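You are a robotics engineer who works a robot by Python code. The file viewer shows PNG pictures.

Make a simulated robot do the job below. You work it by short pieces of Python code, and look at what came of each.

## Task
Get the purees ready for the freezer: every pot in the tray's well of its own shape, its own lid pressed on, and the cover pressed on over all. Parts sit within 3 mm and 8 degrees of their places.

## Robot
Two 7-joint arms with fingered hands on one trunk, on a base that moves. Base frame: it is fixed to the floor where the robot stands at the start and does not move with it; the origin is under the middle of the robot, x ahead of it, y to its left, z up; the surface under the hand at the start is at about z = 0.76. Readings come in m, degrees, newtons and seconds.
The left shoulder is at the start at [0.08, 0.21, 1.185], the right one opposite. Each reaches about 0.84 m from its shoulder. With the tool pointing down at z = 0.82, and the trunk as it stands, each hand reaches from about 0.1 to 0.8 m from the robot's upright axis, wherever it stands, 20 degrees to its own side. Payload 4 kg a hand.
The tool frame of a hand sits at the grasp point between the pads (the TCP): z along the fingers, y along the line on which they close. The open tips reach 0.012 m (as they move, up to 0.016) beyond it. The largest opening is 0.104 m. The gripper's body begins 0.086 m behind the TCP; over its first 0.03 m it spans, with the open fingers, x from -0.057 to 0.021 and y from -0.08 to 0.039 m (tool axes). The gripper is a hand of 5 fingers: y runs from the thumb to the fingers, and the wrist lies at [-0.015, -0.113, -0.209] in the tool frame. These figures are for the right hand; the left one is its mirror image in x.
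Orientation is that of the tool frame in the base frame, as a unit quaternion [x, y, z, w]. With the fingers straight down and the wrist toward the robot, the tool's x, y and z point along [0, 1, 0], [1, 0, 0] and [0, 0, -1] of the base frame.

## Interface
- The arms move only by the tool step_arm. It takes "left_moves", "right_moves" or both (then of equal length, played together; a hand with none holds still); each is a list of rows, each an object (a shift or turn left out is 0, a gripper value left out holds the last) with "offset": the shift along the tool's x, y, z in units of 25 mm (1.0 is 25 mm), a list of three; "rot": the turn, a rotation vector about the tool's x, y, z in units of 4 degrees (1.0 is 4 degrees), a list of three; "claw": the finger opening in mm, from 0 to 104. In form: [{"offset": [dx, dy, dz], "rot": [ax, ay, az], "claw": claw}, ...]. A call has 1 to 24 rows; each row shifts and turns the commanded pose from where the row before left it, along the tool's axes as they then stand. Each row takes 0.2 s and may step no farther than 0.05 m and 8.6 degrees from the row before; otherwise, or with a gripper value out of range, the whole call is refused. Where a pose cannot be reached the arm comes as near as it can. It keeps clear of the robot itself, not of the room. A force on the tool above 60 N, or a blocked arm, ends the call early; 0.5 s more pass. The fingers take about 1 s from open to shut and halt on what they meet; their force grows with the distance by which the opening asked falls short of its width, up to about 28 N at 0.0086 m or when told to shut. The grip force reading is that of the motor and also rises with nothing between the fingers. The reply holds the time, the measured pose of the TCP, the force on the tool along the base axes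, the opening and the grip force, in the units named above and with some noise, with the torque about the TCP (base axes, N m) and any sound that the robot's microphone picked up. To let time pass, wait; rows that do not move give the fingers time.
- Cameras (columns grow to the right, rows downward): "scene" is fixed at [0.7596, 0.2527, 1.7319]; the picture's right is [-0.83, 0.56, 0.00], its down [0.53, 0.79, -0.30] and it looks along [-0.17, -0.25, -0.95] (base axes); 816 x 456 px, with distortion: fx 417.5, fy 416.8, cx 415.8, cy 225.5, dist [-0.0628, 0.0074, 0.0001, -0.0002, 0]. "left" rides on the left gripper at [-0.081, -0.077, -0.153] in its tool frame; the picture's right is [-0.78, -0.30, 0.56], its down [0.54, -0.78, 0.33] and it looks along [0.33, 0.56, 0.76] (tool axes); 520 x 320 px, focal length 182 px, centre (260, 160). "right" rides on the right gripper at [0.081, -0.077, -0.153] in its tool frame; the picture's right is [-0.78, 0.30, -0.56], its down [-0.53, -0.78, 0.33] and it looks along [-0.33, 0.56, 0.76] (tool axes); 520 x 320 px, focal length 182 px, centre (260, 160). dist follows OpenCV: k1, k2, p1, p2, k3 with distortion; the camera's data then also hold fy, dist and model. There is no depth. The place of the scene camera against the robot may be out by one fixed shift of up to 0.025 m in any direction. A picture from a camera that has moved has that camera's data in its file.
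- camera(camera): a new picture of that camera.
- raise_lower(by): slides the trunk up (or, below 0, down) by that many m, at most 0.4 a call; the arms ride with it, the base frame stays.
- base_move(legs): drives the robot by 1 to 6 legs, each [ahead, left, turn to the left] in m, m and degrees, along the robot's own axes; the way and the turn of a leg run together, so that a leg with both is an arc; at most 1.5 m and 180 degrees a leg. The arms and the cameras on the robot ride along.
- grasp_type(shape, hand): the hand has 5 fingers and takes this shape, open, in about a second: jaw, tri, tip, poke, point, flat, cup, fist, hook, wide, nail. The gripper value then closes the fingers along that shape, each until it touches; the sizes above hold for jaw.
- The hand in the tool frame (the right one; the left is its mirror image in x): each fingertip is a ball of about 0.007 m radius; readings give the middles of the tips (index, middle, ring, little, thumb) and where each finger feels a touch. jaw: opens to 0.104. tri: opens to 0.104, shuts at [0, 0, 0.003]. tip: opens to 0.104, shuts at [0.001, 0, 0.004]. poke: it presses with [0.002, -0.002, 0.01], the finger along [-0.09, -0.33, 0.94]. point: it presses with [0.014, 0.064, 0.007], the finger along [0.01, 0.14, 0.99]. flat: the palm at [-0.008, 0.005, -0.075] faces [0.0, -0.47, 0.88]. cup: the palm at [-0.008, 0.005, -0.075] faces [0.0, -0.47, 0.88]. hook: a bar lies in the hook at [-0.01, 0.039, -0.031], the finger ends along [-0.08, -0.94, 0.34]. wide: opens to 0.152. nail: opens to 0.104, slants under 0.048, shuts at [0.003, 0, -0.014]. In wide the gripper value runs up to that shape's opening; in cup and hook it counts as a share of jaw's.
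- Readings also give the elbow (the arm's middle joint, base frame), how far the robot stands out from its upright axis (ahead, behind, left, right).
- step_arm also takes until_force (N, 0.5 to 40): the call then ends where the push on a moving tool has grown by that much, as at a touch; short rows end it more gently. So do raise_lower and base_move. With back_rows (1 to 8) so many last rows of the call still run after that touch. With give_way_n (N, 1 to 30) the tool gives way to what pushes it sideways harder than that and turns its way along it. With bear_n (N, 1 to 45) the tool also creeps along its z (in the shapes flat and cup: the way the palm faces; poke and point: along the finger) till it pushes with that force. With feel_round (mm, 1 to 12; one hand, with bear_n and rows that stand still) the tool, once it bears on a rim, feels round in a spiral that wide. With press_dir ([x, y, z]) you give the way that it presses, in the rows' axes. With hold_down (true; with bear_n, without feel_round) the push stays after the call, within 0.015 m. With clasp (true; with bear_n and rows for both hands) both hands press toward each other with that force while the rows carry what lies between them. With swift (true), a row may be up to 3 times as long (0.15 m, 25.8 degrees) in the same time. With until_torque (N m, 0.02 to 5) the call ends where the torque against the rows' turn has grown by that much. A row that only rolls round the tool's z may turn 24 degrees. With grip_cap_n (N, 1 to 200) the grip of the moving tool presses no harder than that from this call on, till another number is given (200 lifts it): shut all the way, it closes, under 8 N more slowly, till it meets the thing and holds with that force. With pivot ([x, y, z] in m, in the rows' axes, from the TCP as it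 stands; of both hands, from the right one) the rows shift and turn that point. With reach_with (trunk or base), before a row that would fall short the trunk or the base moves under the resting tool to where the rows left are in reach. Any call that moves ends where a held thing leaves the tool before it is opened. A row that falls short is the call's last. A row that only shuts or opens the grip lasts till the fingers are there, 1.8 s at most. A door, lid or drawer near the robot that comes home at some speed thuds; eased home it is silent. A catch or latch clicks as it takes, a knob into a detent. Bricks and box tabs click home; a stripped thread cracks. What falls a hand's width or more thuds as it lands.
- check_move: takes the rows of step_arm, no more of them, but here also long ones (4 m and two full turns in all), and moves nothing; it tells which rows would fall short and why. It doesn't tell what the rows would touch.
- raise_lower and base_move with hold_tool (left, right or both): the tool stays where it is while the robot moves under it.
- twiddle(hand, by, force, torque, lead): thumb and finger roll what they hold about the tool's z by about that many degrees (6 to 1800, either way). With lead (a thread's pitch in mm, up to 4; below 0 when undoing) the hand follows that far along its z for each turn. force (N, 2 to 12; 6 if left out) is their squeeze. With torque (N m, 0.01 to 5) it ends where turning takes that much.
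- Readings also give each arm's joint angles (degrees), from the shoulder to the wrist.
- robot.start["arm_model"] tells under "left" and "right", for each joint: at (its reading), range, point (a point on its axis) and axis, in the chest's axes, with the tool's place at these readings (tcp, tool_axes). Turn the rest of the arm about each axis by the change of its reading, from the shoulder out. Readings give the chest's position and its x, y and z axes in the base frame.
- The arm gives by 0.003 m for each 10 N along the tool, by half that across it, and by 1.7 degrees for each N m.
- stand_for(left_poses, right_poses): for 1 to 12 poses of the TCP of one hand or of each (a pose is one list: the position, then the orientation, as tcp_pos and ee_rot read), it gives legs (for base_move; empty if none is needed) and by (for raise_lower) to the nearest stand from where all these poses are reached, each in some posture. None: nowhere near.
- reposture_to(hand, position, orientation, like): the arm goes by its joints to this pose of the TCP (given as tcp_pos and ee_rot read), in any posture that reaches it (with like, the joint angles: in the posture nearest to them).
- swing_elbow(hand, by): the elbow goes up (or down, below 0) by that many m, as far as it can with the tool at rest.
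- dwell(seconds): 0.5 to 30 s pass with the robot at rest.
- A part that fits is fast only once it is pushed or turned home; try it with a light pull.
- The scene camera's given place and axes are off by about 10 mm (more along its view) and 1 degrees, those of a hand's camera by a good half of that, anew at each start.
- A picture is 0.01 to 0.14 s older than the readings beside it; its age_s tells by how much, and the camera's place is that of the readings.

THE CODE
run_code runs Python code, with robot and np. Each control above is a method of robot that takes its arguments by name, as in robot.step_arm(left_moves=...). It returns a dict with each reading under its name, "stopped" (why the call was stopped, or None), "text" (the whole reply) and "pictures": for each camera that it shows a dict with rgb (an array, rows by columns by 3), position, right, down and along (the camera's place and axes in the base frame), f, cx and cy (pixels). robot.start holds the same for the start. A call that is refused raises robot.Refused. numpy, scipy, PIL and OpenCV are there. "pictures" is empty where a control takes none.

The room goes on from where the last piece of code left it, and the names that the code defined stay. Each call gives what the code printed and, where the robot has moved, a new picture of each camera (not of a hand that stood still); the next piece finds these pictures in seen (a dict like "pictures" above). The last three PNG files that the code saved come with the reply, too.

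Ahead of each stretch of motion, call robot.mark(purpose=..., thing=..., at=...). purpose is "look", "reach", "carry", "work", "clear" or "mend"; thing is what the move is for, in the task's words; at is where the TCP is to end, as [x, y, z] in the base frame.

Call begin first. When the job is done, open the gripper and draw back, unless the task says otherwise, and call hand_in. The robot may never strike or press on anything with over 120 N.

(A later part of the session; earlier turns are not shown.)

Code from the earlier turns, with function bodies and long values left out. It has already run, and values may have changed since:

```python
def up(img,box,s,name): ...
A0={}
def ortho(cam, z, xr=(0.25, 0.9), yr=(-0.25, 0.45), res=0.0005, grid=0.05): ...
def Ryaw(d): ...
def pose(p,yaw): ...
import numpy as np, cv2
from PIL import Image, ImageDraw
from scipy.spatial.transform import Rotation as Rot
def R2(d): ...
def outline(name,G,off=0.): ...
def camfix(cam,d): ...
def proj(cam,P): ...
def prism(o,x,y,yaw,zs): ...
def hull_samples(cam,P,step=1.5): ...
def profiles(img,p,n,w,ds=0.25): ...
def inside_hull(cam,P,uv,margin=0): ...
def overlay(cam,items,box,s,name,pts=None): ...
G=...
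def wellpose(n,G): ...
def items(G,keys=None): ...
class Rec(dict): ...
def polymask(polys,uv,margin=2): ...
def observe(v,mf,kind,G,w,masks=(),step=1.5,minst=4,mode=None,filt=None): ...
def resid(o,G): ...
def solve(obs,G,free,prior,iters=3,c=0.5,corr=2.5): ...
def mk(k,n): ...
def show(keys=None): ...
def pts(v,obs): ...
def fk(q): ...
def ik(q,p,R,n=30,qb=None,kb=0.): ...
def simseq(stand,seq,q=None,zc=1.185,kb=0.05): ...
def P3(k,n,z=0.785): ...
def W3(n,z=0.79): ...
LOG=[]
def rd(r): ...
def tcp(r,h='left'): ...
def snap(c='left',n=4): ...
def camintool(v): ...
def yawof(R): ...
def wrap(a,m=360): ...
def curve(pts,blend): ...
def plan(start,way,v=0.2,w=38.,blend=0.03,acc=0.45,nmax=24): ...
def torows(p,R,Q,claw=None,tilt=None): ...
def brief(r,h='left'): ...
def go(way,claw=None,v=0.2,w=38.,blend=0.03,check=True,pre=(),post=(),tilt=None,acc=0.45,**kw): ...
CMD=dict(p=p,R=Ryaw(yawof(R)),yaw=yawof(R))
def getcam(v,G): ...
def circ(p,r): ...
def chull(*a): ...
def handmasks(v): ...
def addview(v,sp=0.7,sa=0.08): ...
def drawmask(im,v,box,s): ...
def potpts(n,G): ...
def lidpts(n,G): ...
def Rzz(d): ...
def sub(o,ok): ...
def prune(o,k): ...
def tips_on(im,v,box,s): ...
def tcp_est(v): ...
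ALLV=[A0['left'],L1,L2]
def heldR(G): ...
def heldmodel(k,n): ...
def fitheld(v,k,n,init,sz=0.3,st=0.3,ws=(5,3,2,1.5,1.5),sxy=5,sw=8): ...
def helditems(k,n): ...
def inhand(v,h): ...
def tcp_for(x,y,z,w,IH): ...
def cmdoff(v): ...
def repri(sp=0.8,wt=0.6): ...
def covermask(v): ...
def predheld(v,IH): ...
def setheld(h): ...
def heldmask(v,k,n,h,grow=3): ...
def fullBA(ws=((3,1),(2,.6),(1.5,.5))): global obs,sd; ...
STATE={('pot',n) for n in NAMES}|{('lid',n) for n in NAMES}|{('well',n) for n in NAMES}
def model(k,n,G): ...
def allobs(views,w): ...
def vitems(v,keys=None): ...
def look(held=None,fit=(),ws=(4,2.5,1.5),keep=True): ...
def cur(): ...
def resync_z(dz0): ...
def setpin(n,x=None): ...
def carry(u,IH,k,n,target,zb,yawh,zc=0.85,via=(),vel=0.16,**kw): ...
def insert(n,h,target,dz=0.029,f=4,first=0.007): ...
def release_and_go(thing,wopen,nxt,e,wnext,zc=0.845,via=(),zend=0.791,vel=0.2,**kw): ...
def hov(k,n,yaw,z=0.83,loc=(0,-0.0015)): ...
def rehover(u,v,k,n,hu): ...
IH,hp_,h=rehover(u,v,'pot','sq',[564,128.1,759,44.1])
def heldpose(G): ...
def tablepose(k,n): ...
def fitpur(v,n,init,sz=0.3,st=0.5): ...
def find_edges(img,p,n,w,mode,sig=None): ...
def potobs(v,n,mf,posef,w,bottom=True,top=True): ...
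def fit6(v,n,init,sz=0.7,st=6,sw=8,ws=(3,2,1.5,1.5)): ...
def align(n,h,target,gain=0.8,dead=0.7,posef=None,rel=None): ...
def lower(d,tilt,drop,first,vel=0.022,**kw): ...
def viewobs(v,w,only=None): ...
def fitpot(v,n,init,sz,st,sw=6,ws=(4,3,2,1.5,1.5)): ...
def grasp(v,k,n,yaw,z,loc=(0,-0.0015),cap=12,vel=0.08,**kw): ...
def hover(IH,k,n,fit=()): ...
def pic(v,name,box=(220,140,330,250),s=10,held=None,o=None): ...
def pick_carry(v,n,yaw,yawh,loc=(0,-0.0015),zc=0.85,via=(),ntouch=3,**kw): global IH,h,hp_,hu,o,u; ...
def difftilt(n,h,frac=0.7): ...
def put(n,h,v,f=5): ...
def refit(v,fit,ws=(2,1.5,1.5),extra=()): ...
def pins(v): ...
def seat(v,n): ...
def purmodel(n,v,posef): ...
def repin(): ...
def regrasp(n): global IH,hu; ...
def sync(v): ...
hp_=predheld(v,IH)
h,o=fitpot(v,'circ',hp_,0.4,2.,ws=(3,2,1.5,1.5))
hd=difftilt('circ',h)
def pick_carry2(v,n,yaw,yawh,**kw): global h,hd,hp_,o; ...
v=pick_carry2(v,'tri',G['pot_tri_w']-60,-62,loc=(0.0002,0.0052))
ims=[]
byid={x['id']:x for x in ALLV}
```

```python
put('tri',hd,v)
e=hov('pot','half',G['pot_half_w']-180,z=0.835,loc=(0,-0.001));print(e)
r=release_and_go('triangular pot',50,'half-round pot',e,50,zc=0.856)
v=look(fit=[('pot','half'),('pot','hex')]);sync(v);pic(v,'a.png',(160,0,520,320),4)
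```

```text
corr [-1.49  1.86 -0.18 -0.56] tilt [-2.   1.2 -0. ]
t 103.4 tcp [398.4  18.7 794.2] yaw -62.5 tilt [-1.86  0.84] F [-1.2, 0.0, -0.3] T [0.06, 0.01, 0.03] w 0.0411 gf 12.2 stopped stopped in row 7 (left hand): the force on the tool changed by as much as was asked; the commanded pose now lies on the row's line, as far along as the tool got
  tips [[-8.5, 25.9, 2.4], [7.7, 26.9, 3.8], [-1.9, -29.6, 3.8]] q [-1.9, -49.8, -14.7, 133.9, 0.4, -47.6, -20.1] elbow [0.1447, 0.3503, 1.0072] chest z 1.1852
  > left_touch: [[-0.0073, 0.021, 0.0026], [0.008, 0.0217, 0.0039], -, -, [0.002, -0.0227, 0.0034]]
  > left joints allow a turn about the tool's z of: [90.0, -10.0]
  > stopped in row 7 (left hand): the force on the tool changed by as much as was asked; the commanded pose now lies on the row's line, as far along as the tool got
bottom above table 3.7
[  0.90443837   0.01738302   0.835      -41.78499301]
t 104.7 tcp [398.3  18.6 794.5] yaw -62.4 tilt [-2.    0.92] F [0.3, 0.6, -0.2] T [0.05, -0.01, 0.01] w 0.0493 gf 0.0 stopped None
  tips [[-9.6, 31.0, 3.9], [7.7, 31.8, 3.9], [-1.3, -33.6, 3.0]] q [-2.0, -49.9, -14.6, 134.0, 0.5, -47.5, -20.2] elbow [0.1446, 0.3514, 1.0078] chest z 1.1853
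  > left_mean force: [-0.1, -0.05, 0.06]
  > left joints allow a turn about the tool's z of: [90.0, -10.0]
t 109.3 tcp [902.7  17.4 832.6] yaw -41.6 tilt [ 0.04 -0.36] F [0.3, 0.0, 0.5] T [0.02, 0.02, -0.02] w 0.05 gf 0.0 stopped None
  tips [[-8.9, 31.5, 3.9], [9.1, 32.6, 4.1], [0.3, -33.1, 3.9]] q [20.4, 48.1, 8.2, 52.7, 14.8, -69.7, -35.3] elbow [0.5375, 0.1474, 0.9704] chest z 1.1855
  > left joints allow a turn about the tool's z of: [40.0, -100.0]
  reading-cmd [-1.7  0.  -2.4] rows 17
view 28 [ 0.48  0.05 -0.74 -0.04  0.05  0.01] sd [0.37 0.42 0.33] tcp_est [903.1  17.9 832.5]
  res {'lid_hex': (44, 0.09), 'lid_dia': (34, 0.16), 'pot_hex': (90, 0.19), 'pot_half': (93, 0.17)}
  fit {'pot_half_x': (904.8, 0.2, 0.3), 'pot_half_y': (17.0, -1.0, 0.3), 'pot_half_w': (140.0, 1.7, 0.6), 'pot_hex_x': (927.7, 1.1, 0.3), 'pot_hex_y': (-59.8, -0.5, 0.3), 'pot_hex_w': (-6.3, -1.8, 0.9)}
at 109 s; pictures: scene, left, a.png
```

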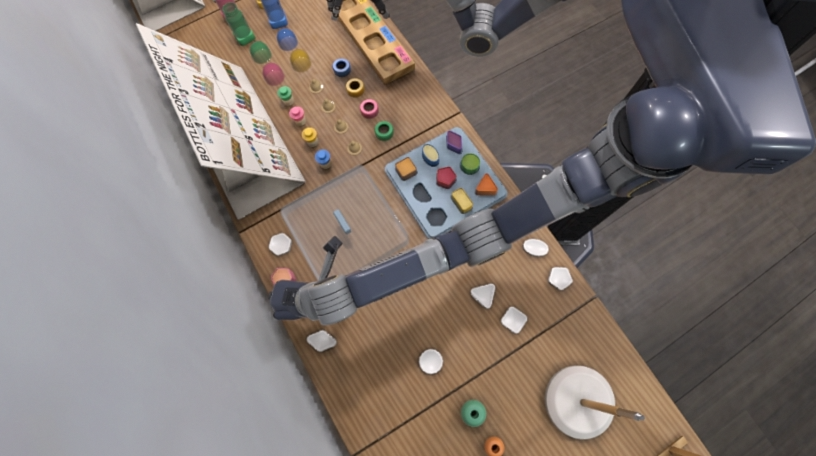

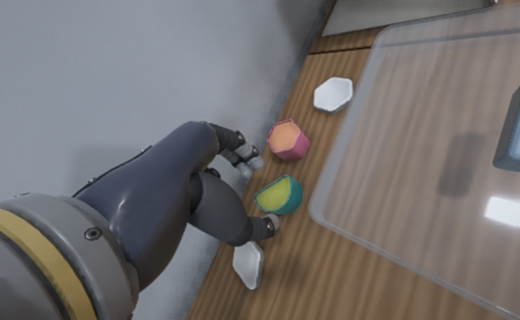

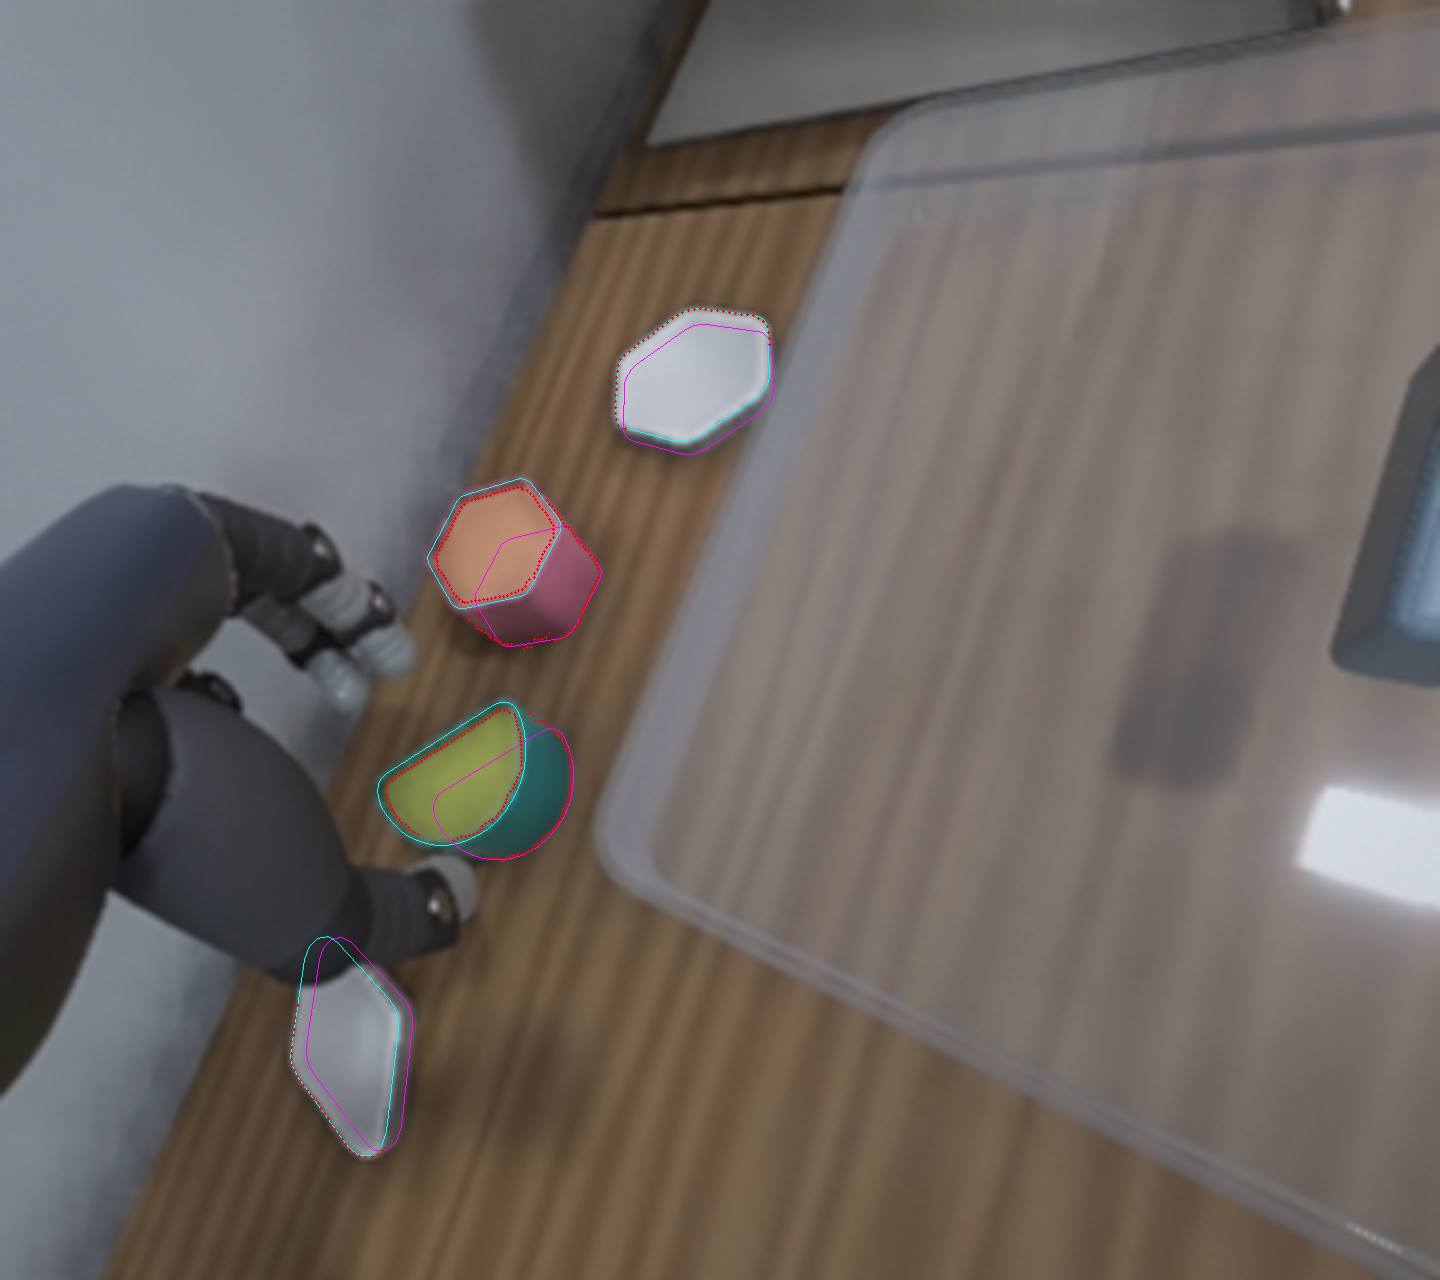

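```python
x,y,w=wellpose('half',G);s=cur()
def chk(start,way,R=None,tilt=None,**kw):
    Q=plan(start,way,**kw);rows,_,_=torows(np.array(start[:3]),CMD['R'] if R is None else R,Q,tilt=tilt)
    c=robot.check_move(left_moves=rows);print(len(rows),'rows; max turn %.1f'%max(np.linalg.norm(r['rot'])*4 for r in rows),c['text'][:600]);return Q
Q=chk(s,[[s[0],s[1],0.865,s[3]],[x/1e3,y/1e3,0.865,-182],[x/1e3,y/1e3,0.814,-182],[x/1e3,y/1e3,0.794,-182]],v=0.16,w=42,blend=0.025,acc=0.3)
```

```text
21 rows; max turn 8.2 every row is in reach
left fingertips at the last pose, as now bent (base frame): [[0.514, -0.053, 0.79], [0.513, -0.071, 0.79], [0.552, -0.088, 0.85], [0.552, -0.099, 0.856], [0.579, -0.064, 0.792]]
at 109 s; pictures: scene
```

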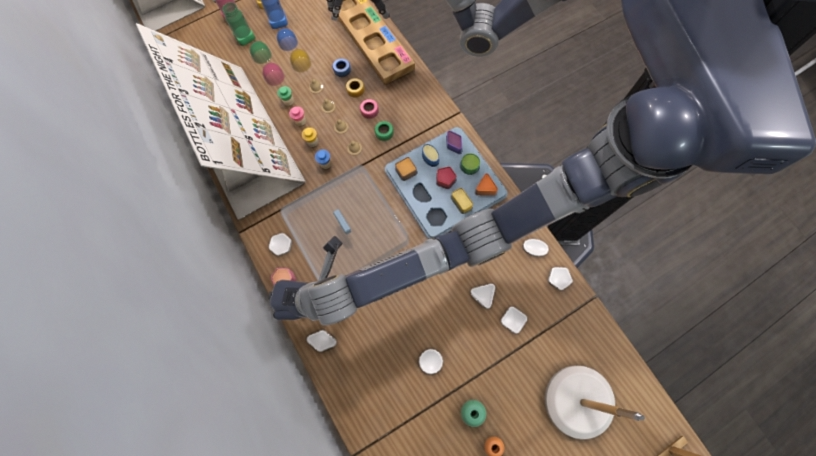

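```python
v=pick_carry2(v,'half',G['pot_half_w']-180,-182,loc=(-0.0002,-0.001),zc=0.865,w=41,acc=0.3)
```

```text
corr [  2.6  -1.4 -42.5   1.5]
t 111.9 tcp [907.8  15.7 790.8] yaw -39.9 tilt [-0.2   0.16] F [0.2, 0.6, 0.4] T [-0.01, 0.01, 0.03] w 0.0305 gf 11.7 stopped None
  tips [[-9.4, 20.5, 4.7], [8.4, 20.4, 3.3], [0.7, -25.3, 2.4]] q [20.1, 46.6, 8.4, 47.2, 14.6, -61.8, -35.9] elbow [0.5319, 0.1451, 0.9659] chest z 1.1855
  > left_touch: [-, [0.0089, 0.0142, 0.0034], -, -, [-0.0012, -0.0188, 0.0042]]
  > left joints allow a turn about the tool's z of: [40.0, -100.0]
  reading-cmd [ 2.1 -0.9  0.8] rows 6
view 29 [ 0.46  0.02  0.53 -0.06 -0.    0.02] sd [0.28 0.29 0.25] tcp_est [907.4  16.  791.1]
  res {'lid_hex': (48, 0.22), 'lid_dia': (49, 0.12), 'pot_hex': (102, 0.25)}
6dof [ 905.3   16.3  759.  -219.    -0.5    0.5] [0.26 0.15 0.38 0.66 0.33 0.37] bottom centre [905.6  16.3 759. ] [0.2, 0.18]
inhand [-1.2 -1.9 32.1] -179.0
Traceback (most recent call last):
  File "code45", line 2, in <module>
    v=pick_carry2(v,'half',G['pot_half_w']-180,-182,loc=(-0.0002,-0.001),zc=0.865,w=41,acc=0.3)
  File "code41", line 4, in pick_carry2
    v=pick_carry(v,n,yaw,yawh,**kw)
  File "code33", line 23, in pick_carry
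    assert sum(t is not None for t in LOG[-1]['left_touch'])>=ntouch
           ^^^^^^^^^^^^^^^^^^^^^^^^^^^^^^^^^^^^^^^^^^^^^^^^^^^^^^^^^
AssertionError
at 112 s; pictures: scene, left, a.png
```

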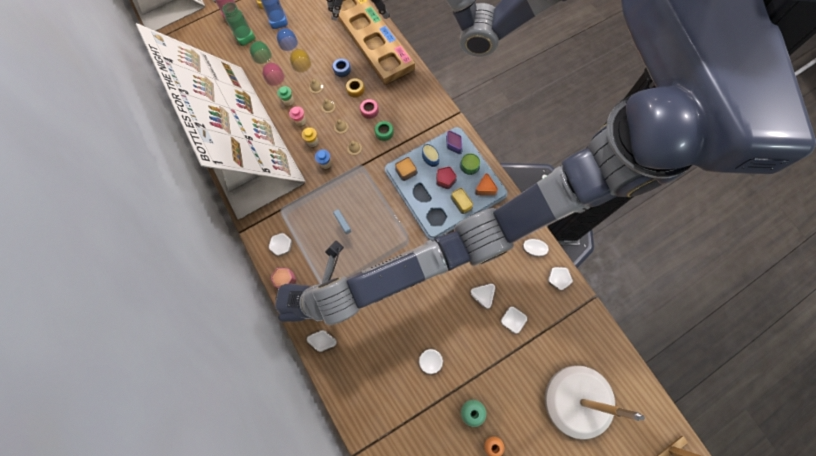

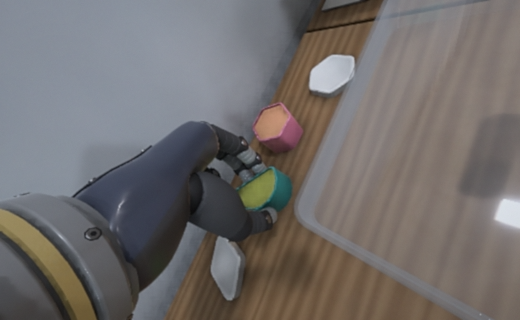

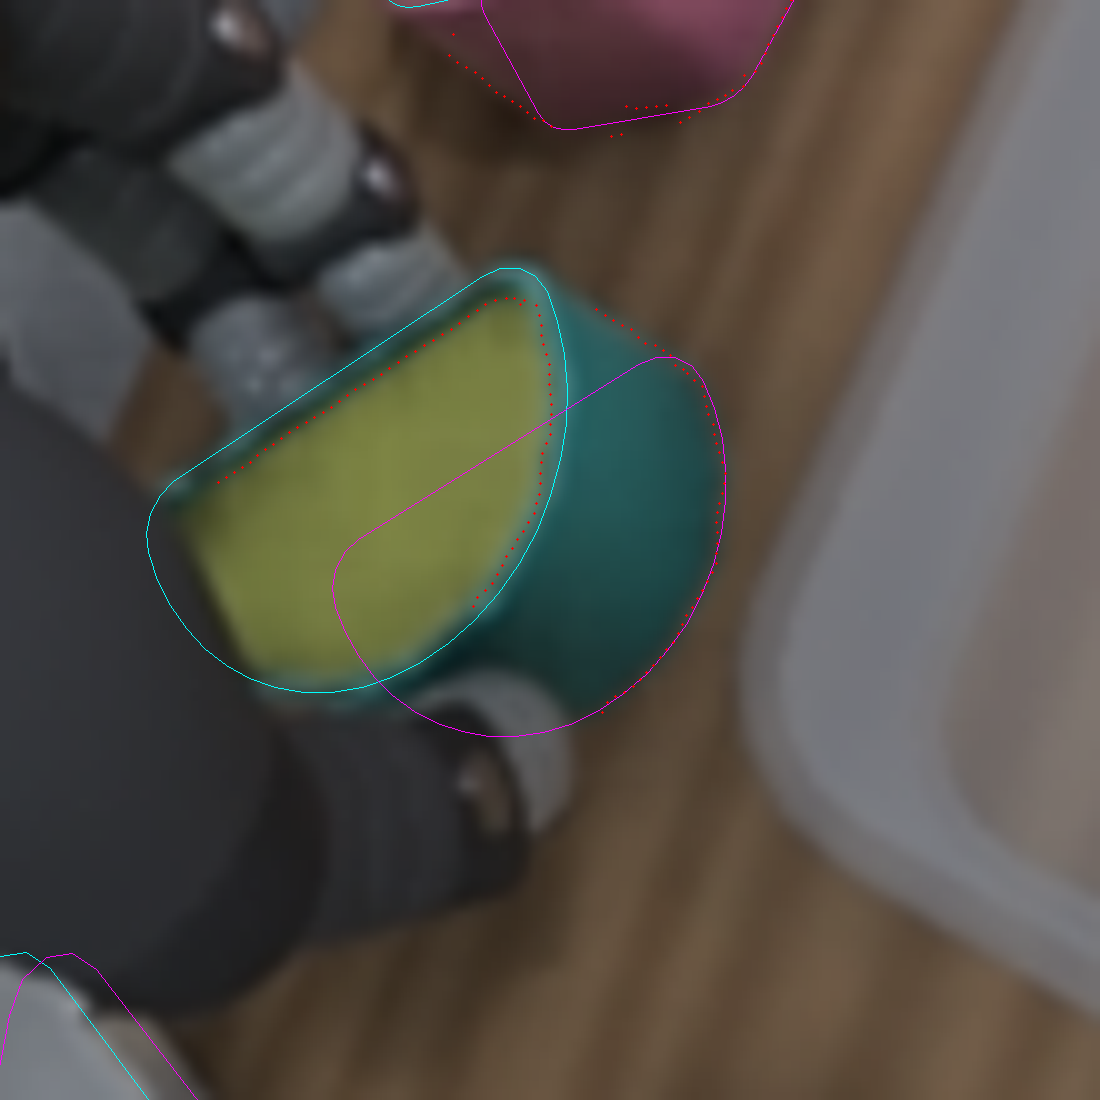

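```python
r=rd(robot.dwell(seconds=0.5));brief(r)
```

```text
t 112.4 tcp [907.9  15.7 790.7] yaw -39.9 tilt [-0.2   0.16] F [0.0, 0.0, -0.5] T [-0.03, -0.02, 0.0] w 0.0286 gf 11.8 stopped None
  tips [[-9.4, 20.5, 4.7], [8.4, 20.4, 3.3], [-1.5, -24.0, 3.4]] q [20.1, 46.5, 8.4, 47.2, 14.7, -61.8, -35.9] elbow [0.5319, 0.1451, 0.9659] chest z 1.1855
  > left_mean force: [-0.13, -0.14, 0.39]
  > left_touch: [[-0.01, 0.0153, 0.0035], [0.0079, 0.0148, 0.0042], -, -, [-0.0009, -0.0188, 0.003]]
at 112 s; pictures: scene
```

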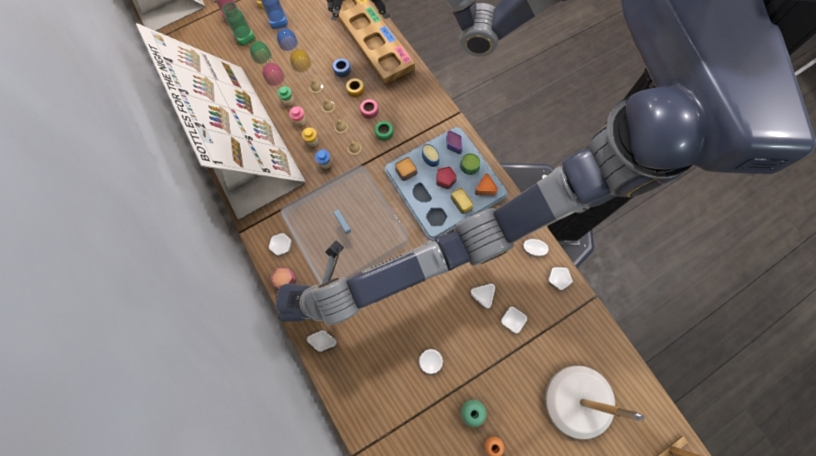

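```python
n='half'
u=look(held=('pot',n,IH),keep=False);p0=predheld(u,IH);p0[2]=G['zt']
hu,ob=fitpot(u,n,p0,0.4,0.5);IH=inhand(u,hu);IH['w']=wrap(IH['w']);print(IH)
v,hp_,h,o=carry(u,IH,'pot',n,wellpose(n,G),783,-182,zc=0.865,w=41,acc=0.3)
refit(v,pins(v));hp_=predheld(v,IH);h,o=fitpot(v,n,hp_,0.4,2.,ws=(3,2,1.5,1.5));hd=difftilt(n,h);print(np.round(wellpose(n,G),1))
setheld(h);pic(v,'b.png',held=('pot',n),o=o);pic(v,'a.png',(130,0,520,320),4)
```

```text
view 30 [ 0.43  0.16  0.57 -0.06  0.    0.02] sd [0.28 0.29 0.25] tcp_est [907.4  16.1 790.9]
  res {'lid_hex': (48, 0.22), 'lid_dia': (49, 0.13), 'pot_hex': (102, 0.26)}
6dof [ 905.9   15.2  759.  -216.9   -0.5    0.4] [0.27 0.16 0.38 0.67 0.33 0.36] bottom centre [906.2  15.3 759. ] [0.17, 0.15]
{'p': array([-0.00176873, -0.00070225,  0.03191869]), 'w': np.float64(-176.8400417013747)}
to [   0.5422   -0.0637    0.814  -185.3293]
t 117.4 tcp [545.  -65.2 816. ] yaw 175.0 tilt [ 0.4 -0.1] F [0.0, -0.3, 0.2] T [0.02, 0.01, -0.03] w 0.0283 gf 12.4 stopped None
  tips [[-8.8, 19.8, 4.3], [8.4, 20.4, 3.3], [-1.5, -24.0, 3.4]] q [30.0, 53.1, -73.4, 73.0, 84.6, -105.8, -107.7] elbow [0.5721, 0.1982, 1.0026] chest z 1.185
  > left_touch: [[-0.0088, 0.0163, 0.0033], [0.008, 0.0147, 0.0039], -, -, [-0.0008, -0.0183, 0.0032]]
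  > left joints allow a turn about the tool's z of: [90.0, -260.0]
  reading-cmd [ 2.8 -1.5  2. ] rows 23
view 31 [ 0.29 -0.63 -1.23  0.01  0.02  0.03] sd [0.3  0.29 0.29] tcp_est [544.8 -66.4 816.2]
  res {'well_hex': (94, 0.16), 'pin_sq': (8, 0.11), 'pin_pent': (24, 0.92), 'pin_circ': (33, 0.3), 'lid_half': (60, 0.22), 'pin_tri': (38, 0.49), 'lid_rect': (41, 0.36), 'pin_rect': (64, 0.84)}
pred [545.8 -64.7 784.3  -2.    0.    0. ]
6dof [545.8 -65.  784.6  -3.1   1.1  -0.6] [0.26 0.19 0.39 0.7  0.45 0.61] bottom centre [546.1 -64.5 784.6] [0.25, 0.24]
view [ 0.3  -0.66 -1.09  0.01  0.04  0.02] {'well_hex': (94, 0.15), 'pin_sq': (8, 0.1), 'pin_pent': (25, 0.37), 'pin_circ': (39, 0.15), 'lid_half': (59, 0.23), 'pin_tri': (39, 0.36), 'lid_rect': (41, 0.37), 'pin_rect': (61, 0.48)}
  pin oval [ 467.7 -131.1   -2.2] vs well [0. 0. 0.] sd [0.7 0.7 1.5]
  pin sq [ 539.6 -133.8   -2.1] vs well [-0.1  0.2  0.1] sd [0.63 0.53 1.42]
  pin dia [ 396.1 -128.5   -2.2] vs well [0. 0. 0.] sd [0.7 0.7 1.5]
  pin pent [469.7 -58.8  -2. ] vs well [-0.8  0.6  0.2] sd [0.64 0.44 1.37]
  pin circ [399.2 -56.3  -2.2] vs well [0.3 0.4 0. ] sd [0.59 0.5  1.5 ]
  pin tri [402.2  15.3  -2.1] vs well [0.5 0.1 0. ] sd [0.51 0.63 1.32]
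  pin rect [472.4  12.5  -2.4] vs well [-0.8  0.1 -0.2] sd [0.4  0.37 1.13]
6dof [545.7 -64.9 784.5  -3.1   1.1  -0.6] [0.26 0.19 0.39 0.7  0.45 0.61] bottom centre [546.  -64.4 784.5] [0.23, 0.24]
6dof [ 905.7   15.2  759.2 -216.6   -0.8    0.7] [0.27 0.16 0.38 0.72 0.44 0.53] bottom centre [906.2  15.3 759.2] [0.18, 0.15]
used [545.6 -65.1 784.5  -3.1   1.7  -1.1]
[543.9 -62.2  -2.2]
at 117 s; pictures: scene, left, b.png, a.png
```

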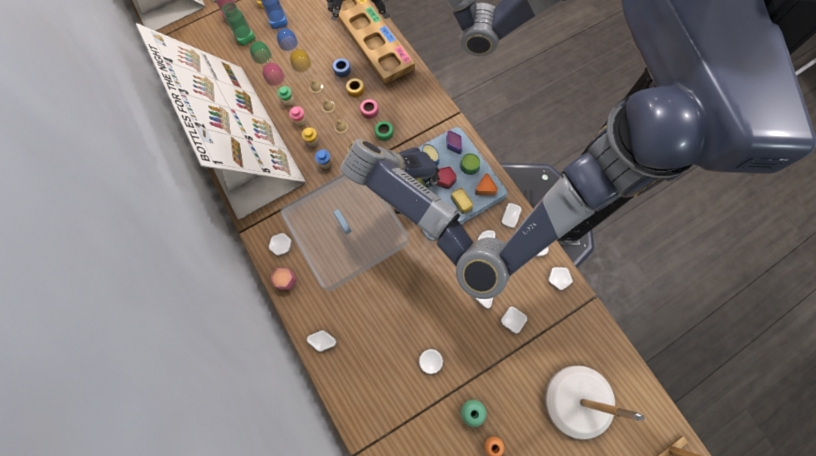

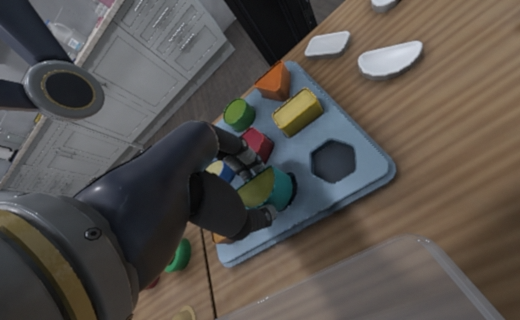

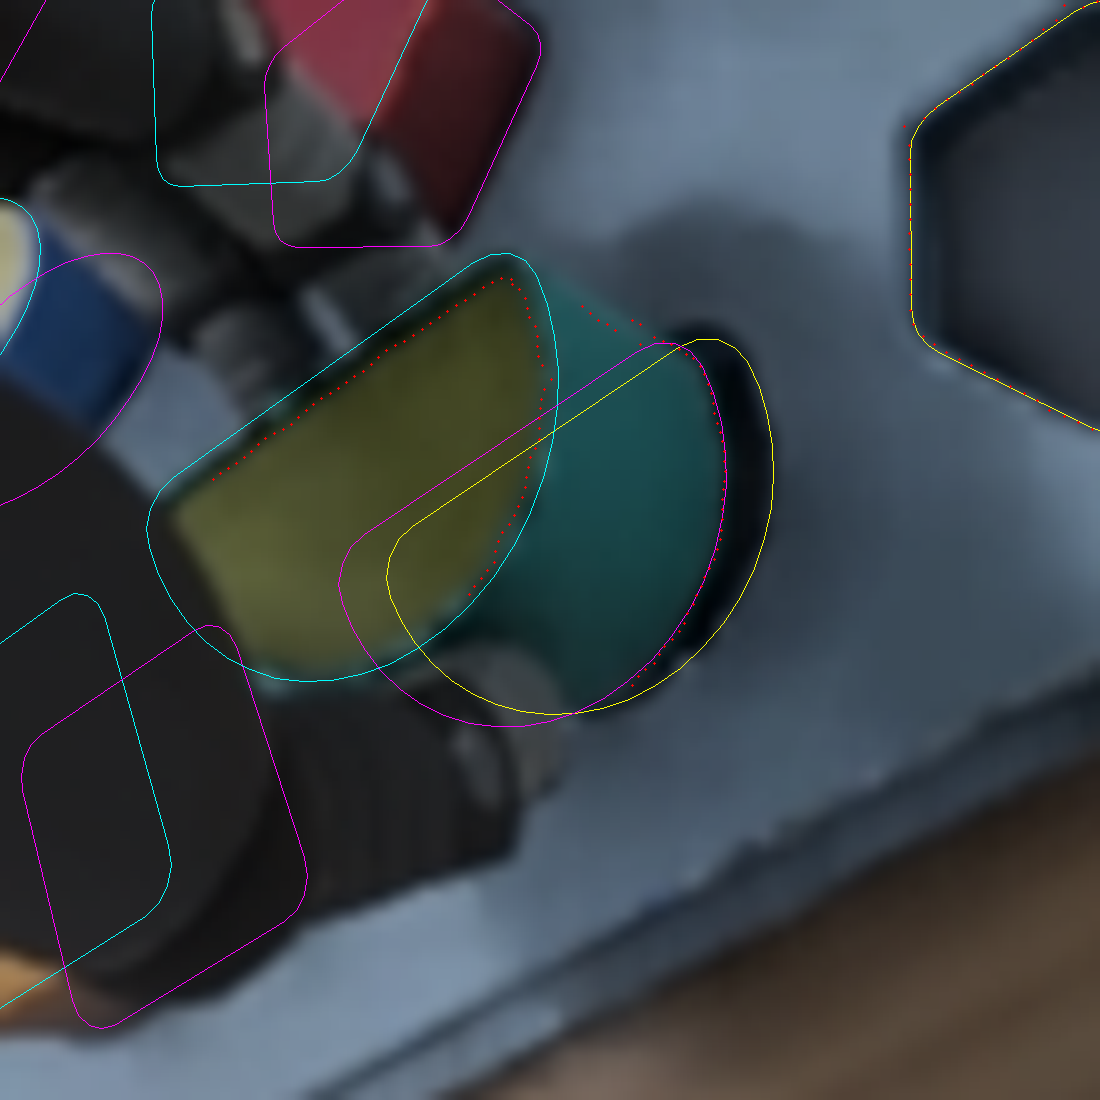

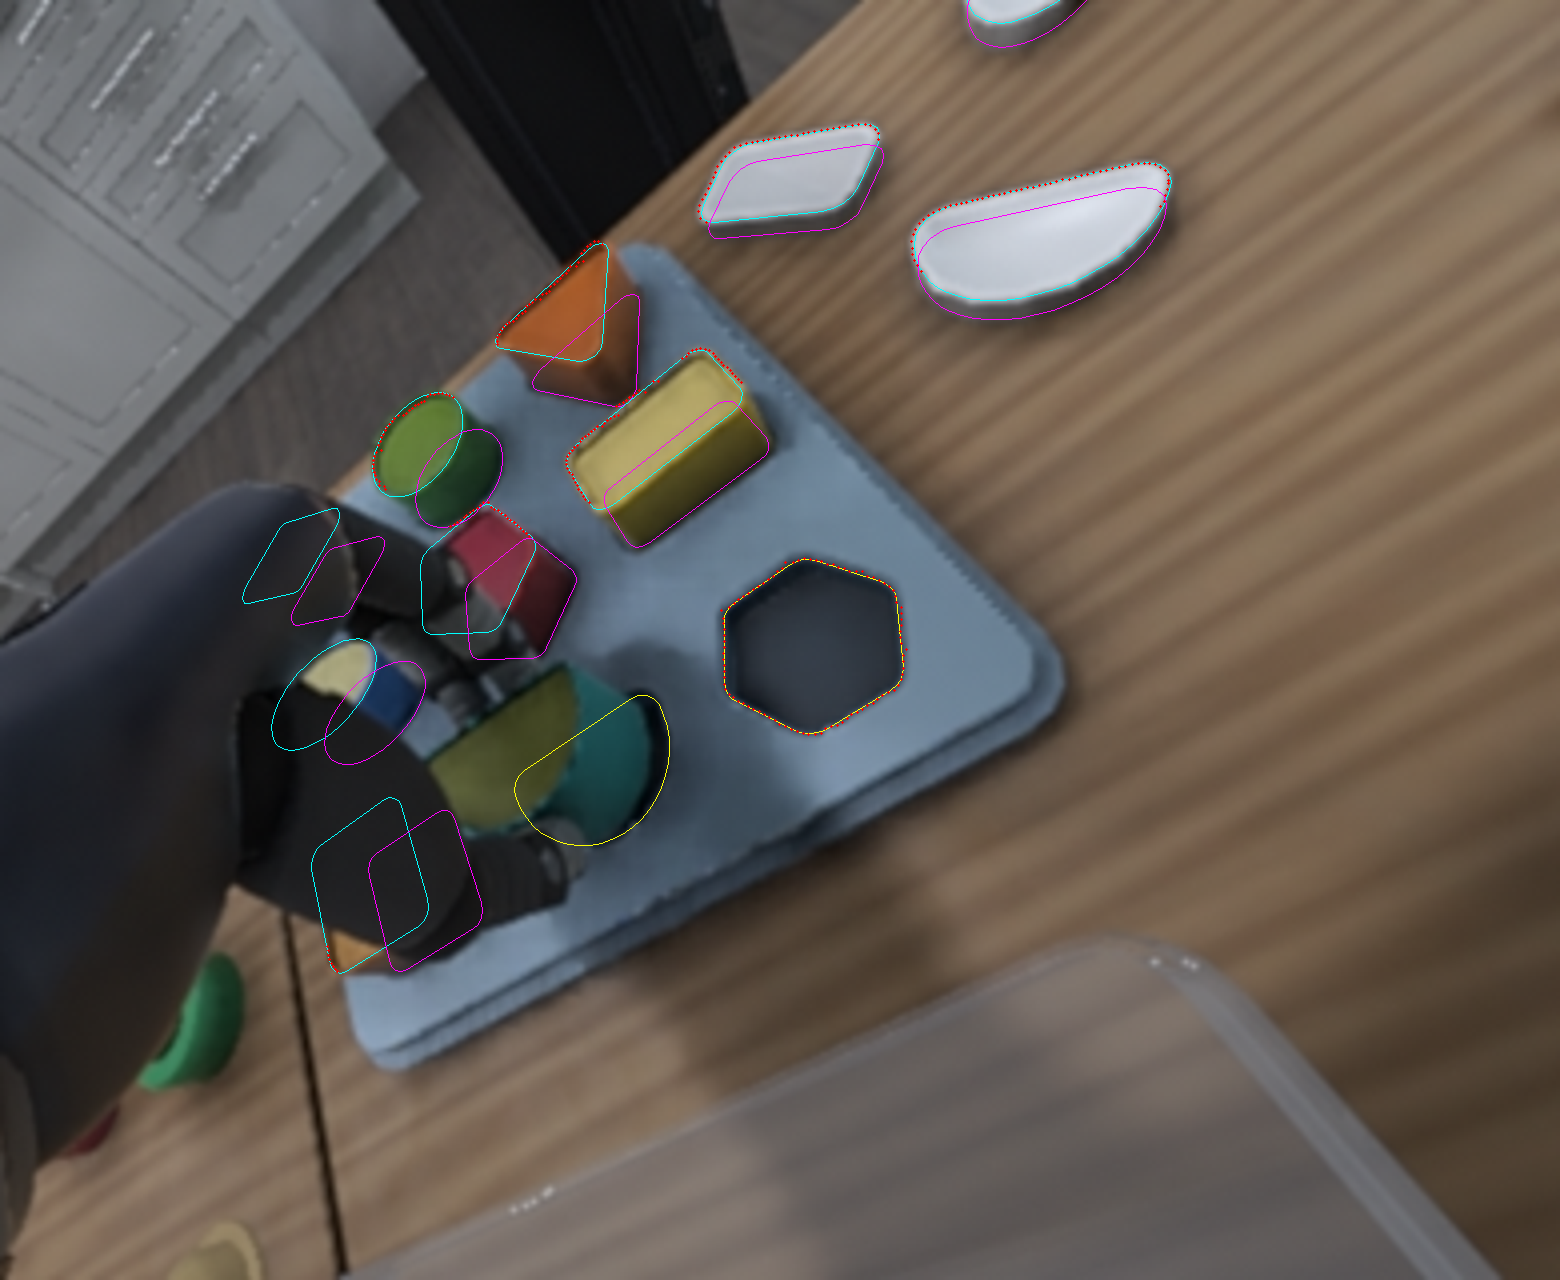

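```python
put('half',hd,v)
TILT=[0,0,0]
def Rtool(yaw): return Ryaw(yaw)@Rot.from_rotvec(np.radians(TILT)).as_matrix()
def tcp_for(x,y,z,w,IH):
    yaw=w-IH['w'];return np.r_[np.array([x,y,z])/1e3-Rtool(yaw)@IH['p'],yaw]
def grasp(v,k,n,yaw,z,loc=(0,-0.0015),cap=12,vel=0.08,**kw):
    ob_=np.array([G[f'{k}_{n}_x']/1e3,G[f'{k}_{n}_y']/1e3,z]);tgt=ob_-Ryaw(yaw)@np.array([loc[0],loc[1],0])
    o=cmdoff(v);e=np.r_[tgt,yaw]+o;print('corr',np.round((e-cur())*[1e3,1e3,1e3,1],1))
    r=go([e+[0,0,0.6*(cur()[2]-e[2]),0],e],v=vel,post=[{'claw':0},{'claw':0}],grip_cap_n=cap,blend=0.01,tilt=TILT,**kw)
    STATE.discard((k,n));ob_[2]=G['zt']/1e3
    IH0=dict(p=Rtool(yaw).T@(ob_-tgt),w=wrap(G[f'{k}_{n}_w']-yaw))
    u=look(held=(k,n,IH0),keep=False);p0=predheld(u,IH0);p0[2]=G['zt']
    h,ob=fitpot(u,n,p0,0.4,0.5);IH=inhand(u,h);IH['w']=wrap(IH['w']);print('inhand',np.round(IH['p']*1e3,1),round(IH['w'],1))
    return u,h,ob,IH
TILT=[0,15,0]
e=hov('pot','hex',G['pot_hex_w']-60,z=0.835,loc=(-0.0003,-0.001));print(e,cur())
r=release_and_go('half-round pot',41,'hexagonal pot',e,60,zc=0.866,tilt=TILT,w=40,acc=0.35)
v=look(fit=[('pot','hex')]);sync(v);pic(v,'a.png',(160,0,520,320),4)
```

```text
corr [-1.81  2.62  0.05  0.9 ] tilt [-0.6  1.1 -0. ]
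t 119.0 tcp [541.8 -60.9 804.2] yaw 175.7 tilt [-0.45  0.99] F [0.6, -0.5, -0.3] T [0.04, -0.02, -0.04] w 0.0282 gf 12.4 stopped stopped in row 6 (left hand): the force on the tool changed by as much as was asked; the commanded pose now lies on the row's line, as far along as the tool got
  tips [[-8.8, 19.8, 4.3], [8.4, 18.2, 3.7], [-1.5, -24.0, 3.4]] q [31.6, 51.1, -73.6, 73.2, 83.6, -104.7, -109.1] elbow [0.5632, 0.2067, 0.993] chest z 1.1849
  > left_touch: [[-0.0085, 0.0152, 0.0045], [0.0078, 0.0149, 0.0043], -, -, [-0.0017, -0.0182, 0.0033]]
  > left joints allow a turn about the tool's z of: [90.0, -260.0]
  > stopped in row 6 (left hand): the force on the tool changed by as much as was asked; the commanded pose now lies on the row's line, as far along as the tool got
bottom above table 13.8
Traceback (most recent call last):
  File "code48", line 2, in <module>
    put('half',hd,v)
    ~~~^^^^^^^^^^^^^
  File "code34", line 11, in put
    assert zf<8,'not down'
           ^^^^
AssertionError: not down
at 119 s; pictures: scene, left
```

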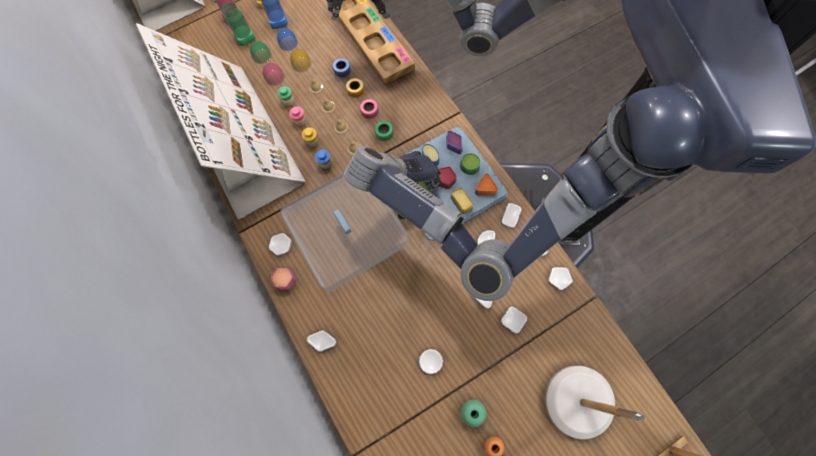

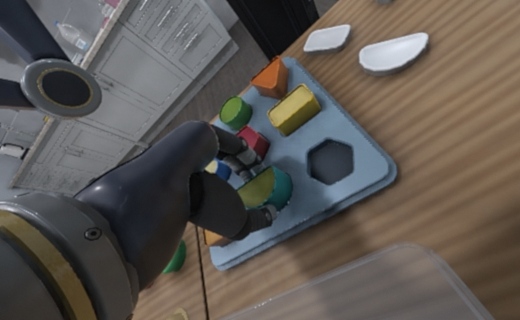

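```python
n='half';vprev=v
v=look(held=('pot',n,IH));refit(v,[]);hp_=predheld(v,IH);print('pred',np.round(hp_,1),'prev tcp',np.round(tcp_est(vprev)[0]*1e3,1),'now',np.round(tcp_est(v)[0]*1e3,1))
h,o=fitpot(v,n,hp_,0.4,2.,ws=(2,1.5,1.5));print(np.round(wellpose(n,G),1))
pic(v,'b.png',held=('pot',n),o=o);up(v['rgb'],(220,140,330,250),10,'a.png')
```

```text
view 32 [ 0.06 -0.67 -0.68  0.02  0.01  0.04] sd [0.28 0.26 0.24] tcp_est [542.4 -62.9 805.1]
  res {'well_hex': (99, 0.14), 'pin_sq': (19, 0.12), 'pin_pent': (12, 0.45), 'pin_circ': (39, 0.91), 'lid_half': (65, 0.19), 'pin_tri': (39, 0.54), 'lid_rect': (43, 0.3), 'pin_rect': (73, 0.45)}
view [ 0.06 -0.67 -0.67  0.02  0.01  0.03] {'well_hex': (99, 0.13), 'pin_sq': (19, 0.1), 'pin_pent': (12, 0.45), 'pin_circ': (39, 0.44), 'lid_half': (65, 0.2), 'pin_tri': (39, 0.61), 'lid_rect': (43, 0.28), 'pin_rect': (73, 0.42)}
pred [543.  -61.7 773.1  -1.1   0.    0. ] prev tcp [544.7 -66.3 816.1] now [542.4 -63.  805. ]
6dof [543.3 -61.8 773.2  -0.3  -1.7   1.5] [0.28 0.21 0.39 0.73 0.48 0.68] bottom centre [542.5 -62.6 773.2] [0.97, 0.13]
[543.9 -62.2  -2.2]
at 119 s; pictures: b.png, a.png
```

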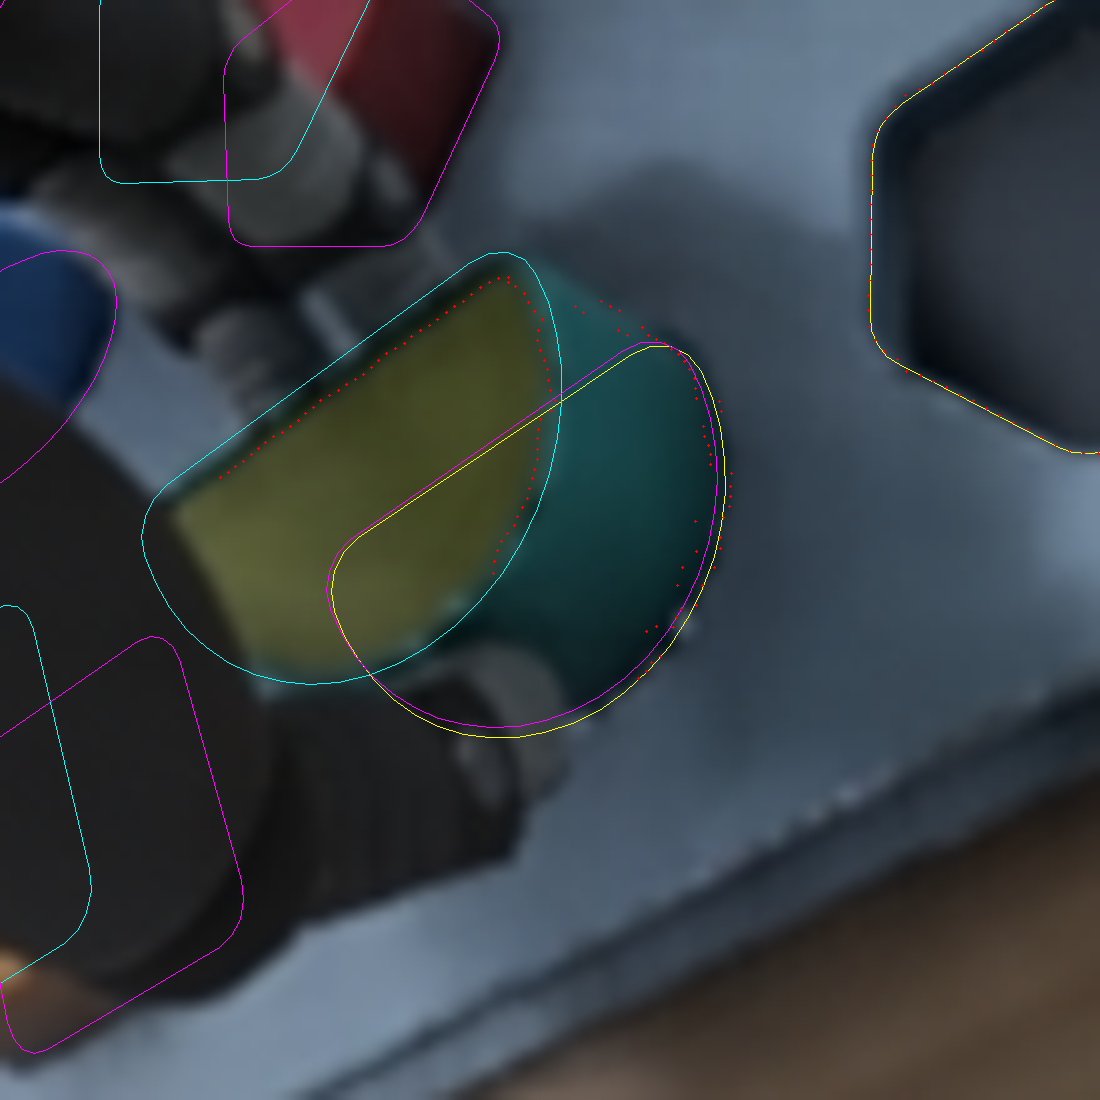

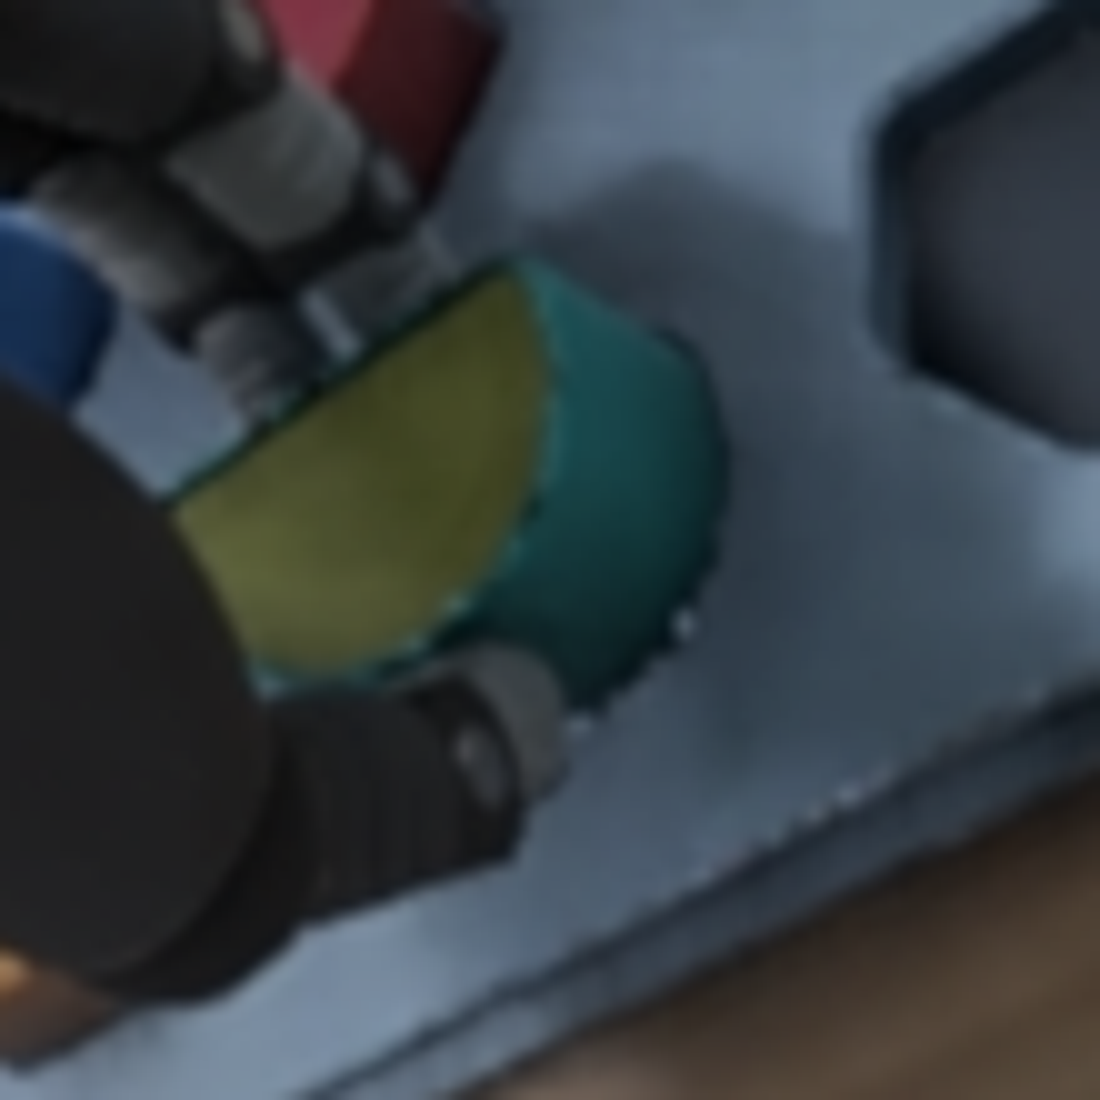

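```python
robot.mark(purpose='carry',thing='half-round pot',at=[0.543,-0.063,0.795])
tl=np.degrees(Rot.from_matrix(Ryaw(CMD['yaw']).T@CMD['R']).as_rotvec())
dz=lower(np.array([0.0011,-0.0004,0.0007,-0.7]),tl,0.014,0.0,vel=0.018,until_force=6,give_way_n=1.5);print('bottom above table',hp_[2]-dz-G['zt'])
```

```text
t 120.6 tcp [542.4 -62.  795.9] yaw 175.4 tilt [-0.45  0.83] F [-0.3, 0.8, 0.8] T [0.04, -0.01, 0.0] w 0.0286 gf 11.6 stopped stopped in row 5 (left hand): the force on the tool changed by as much as was asked; the commanded pose now lies on the row's line, as far along as the tool got
  tips [[-8.8, 19.8, 4.3], [8.4, 18.2, 3.7], [-1.5, -24.0, 3.4]] q [31.0, 50.6, -73.8, 71.7, 82.9, -104.3, -110.7] elbow [0.5637, 0.2035, 0.9906] chest z 1.1848
  > left_touch: [[-0.0093, 0.0159, 0.0037], [0.0081, 0.015, 0.0037], -, -, [-0.0023, -0.0179, 0.0031]]
  > left joints allow a turn about the tool's z of: [90.0, -260.0]
  > stopped in row 5 (left hand): the force on the tool changed by as much as was asked; the commanded pose now lies on the row's line, as far along as the tool got
bottom above table 5.896934116761031
at 121 s; pictures: scene, left
```

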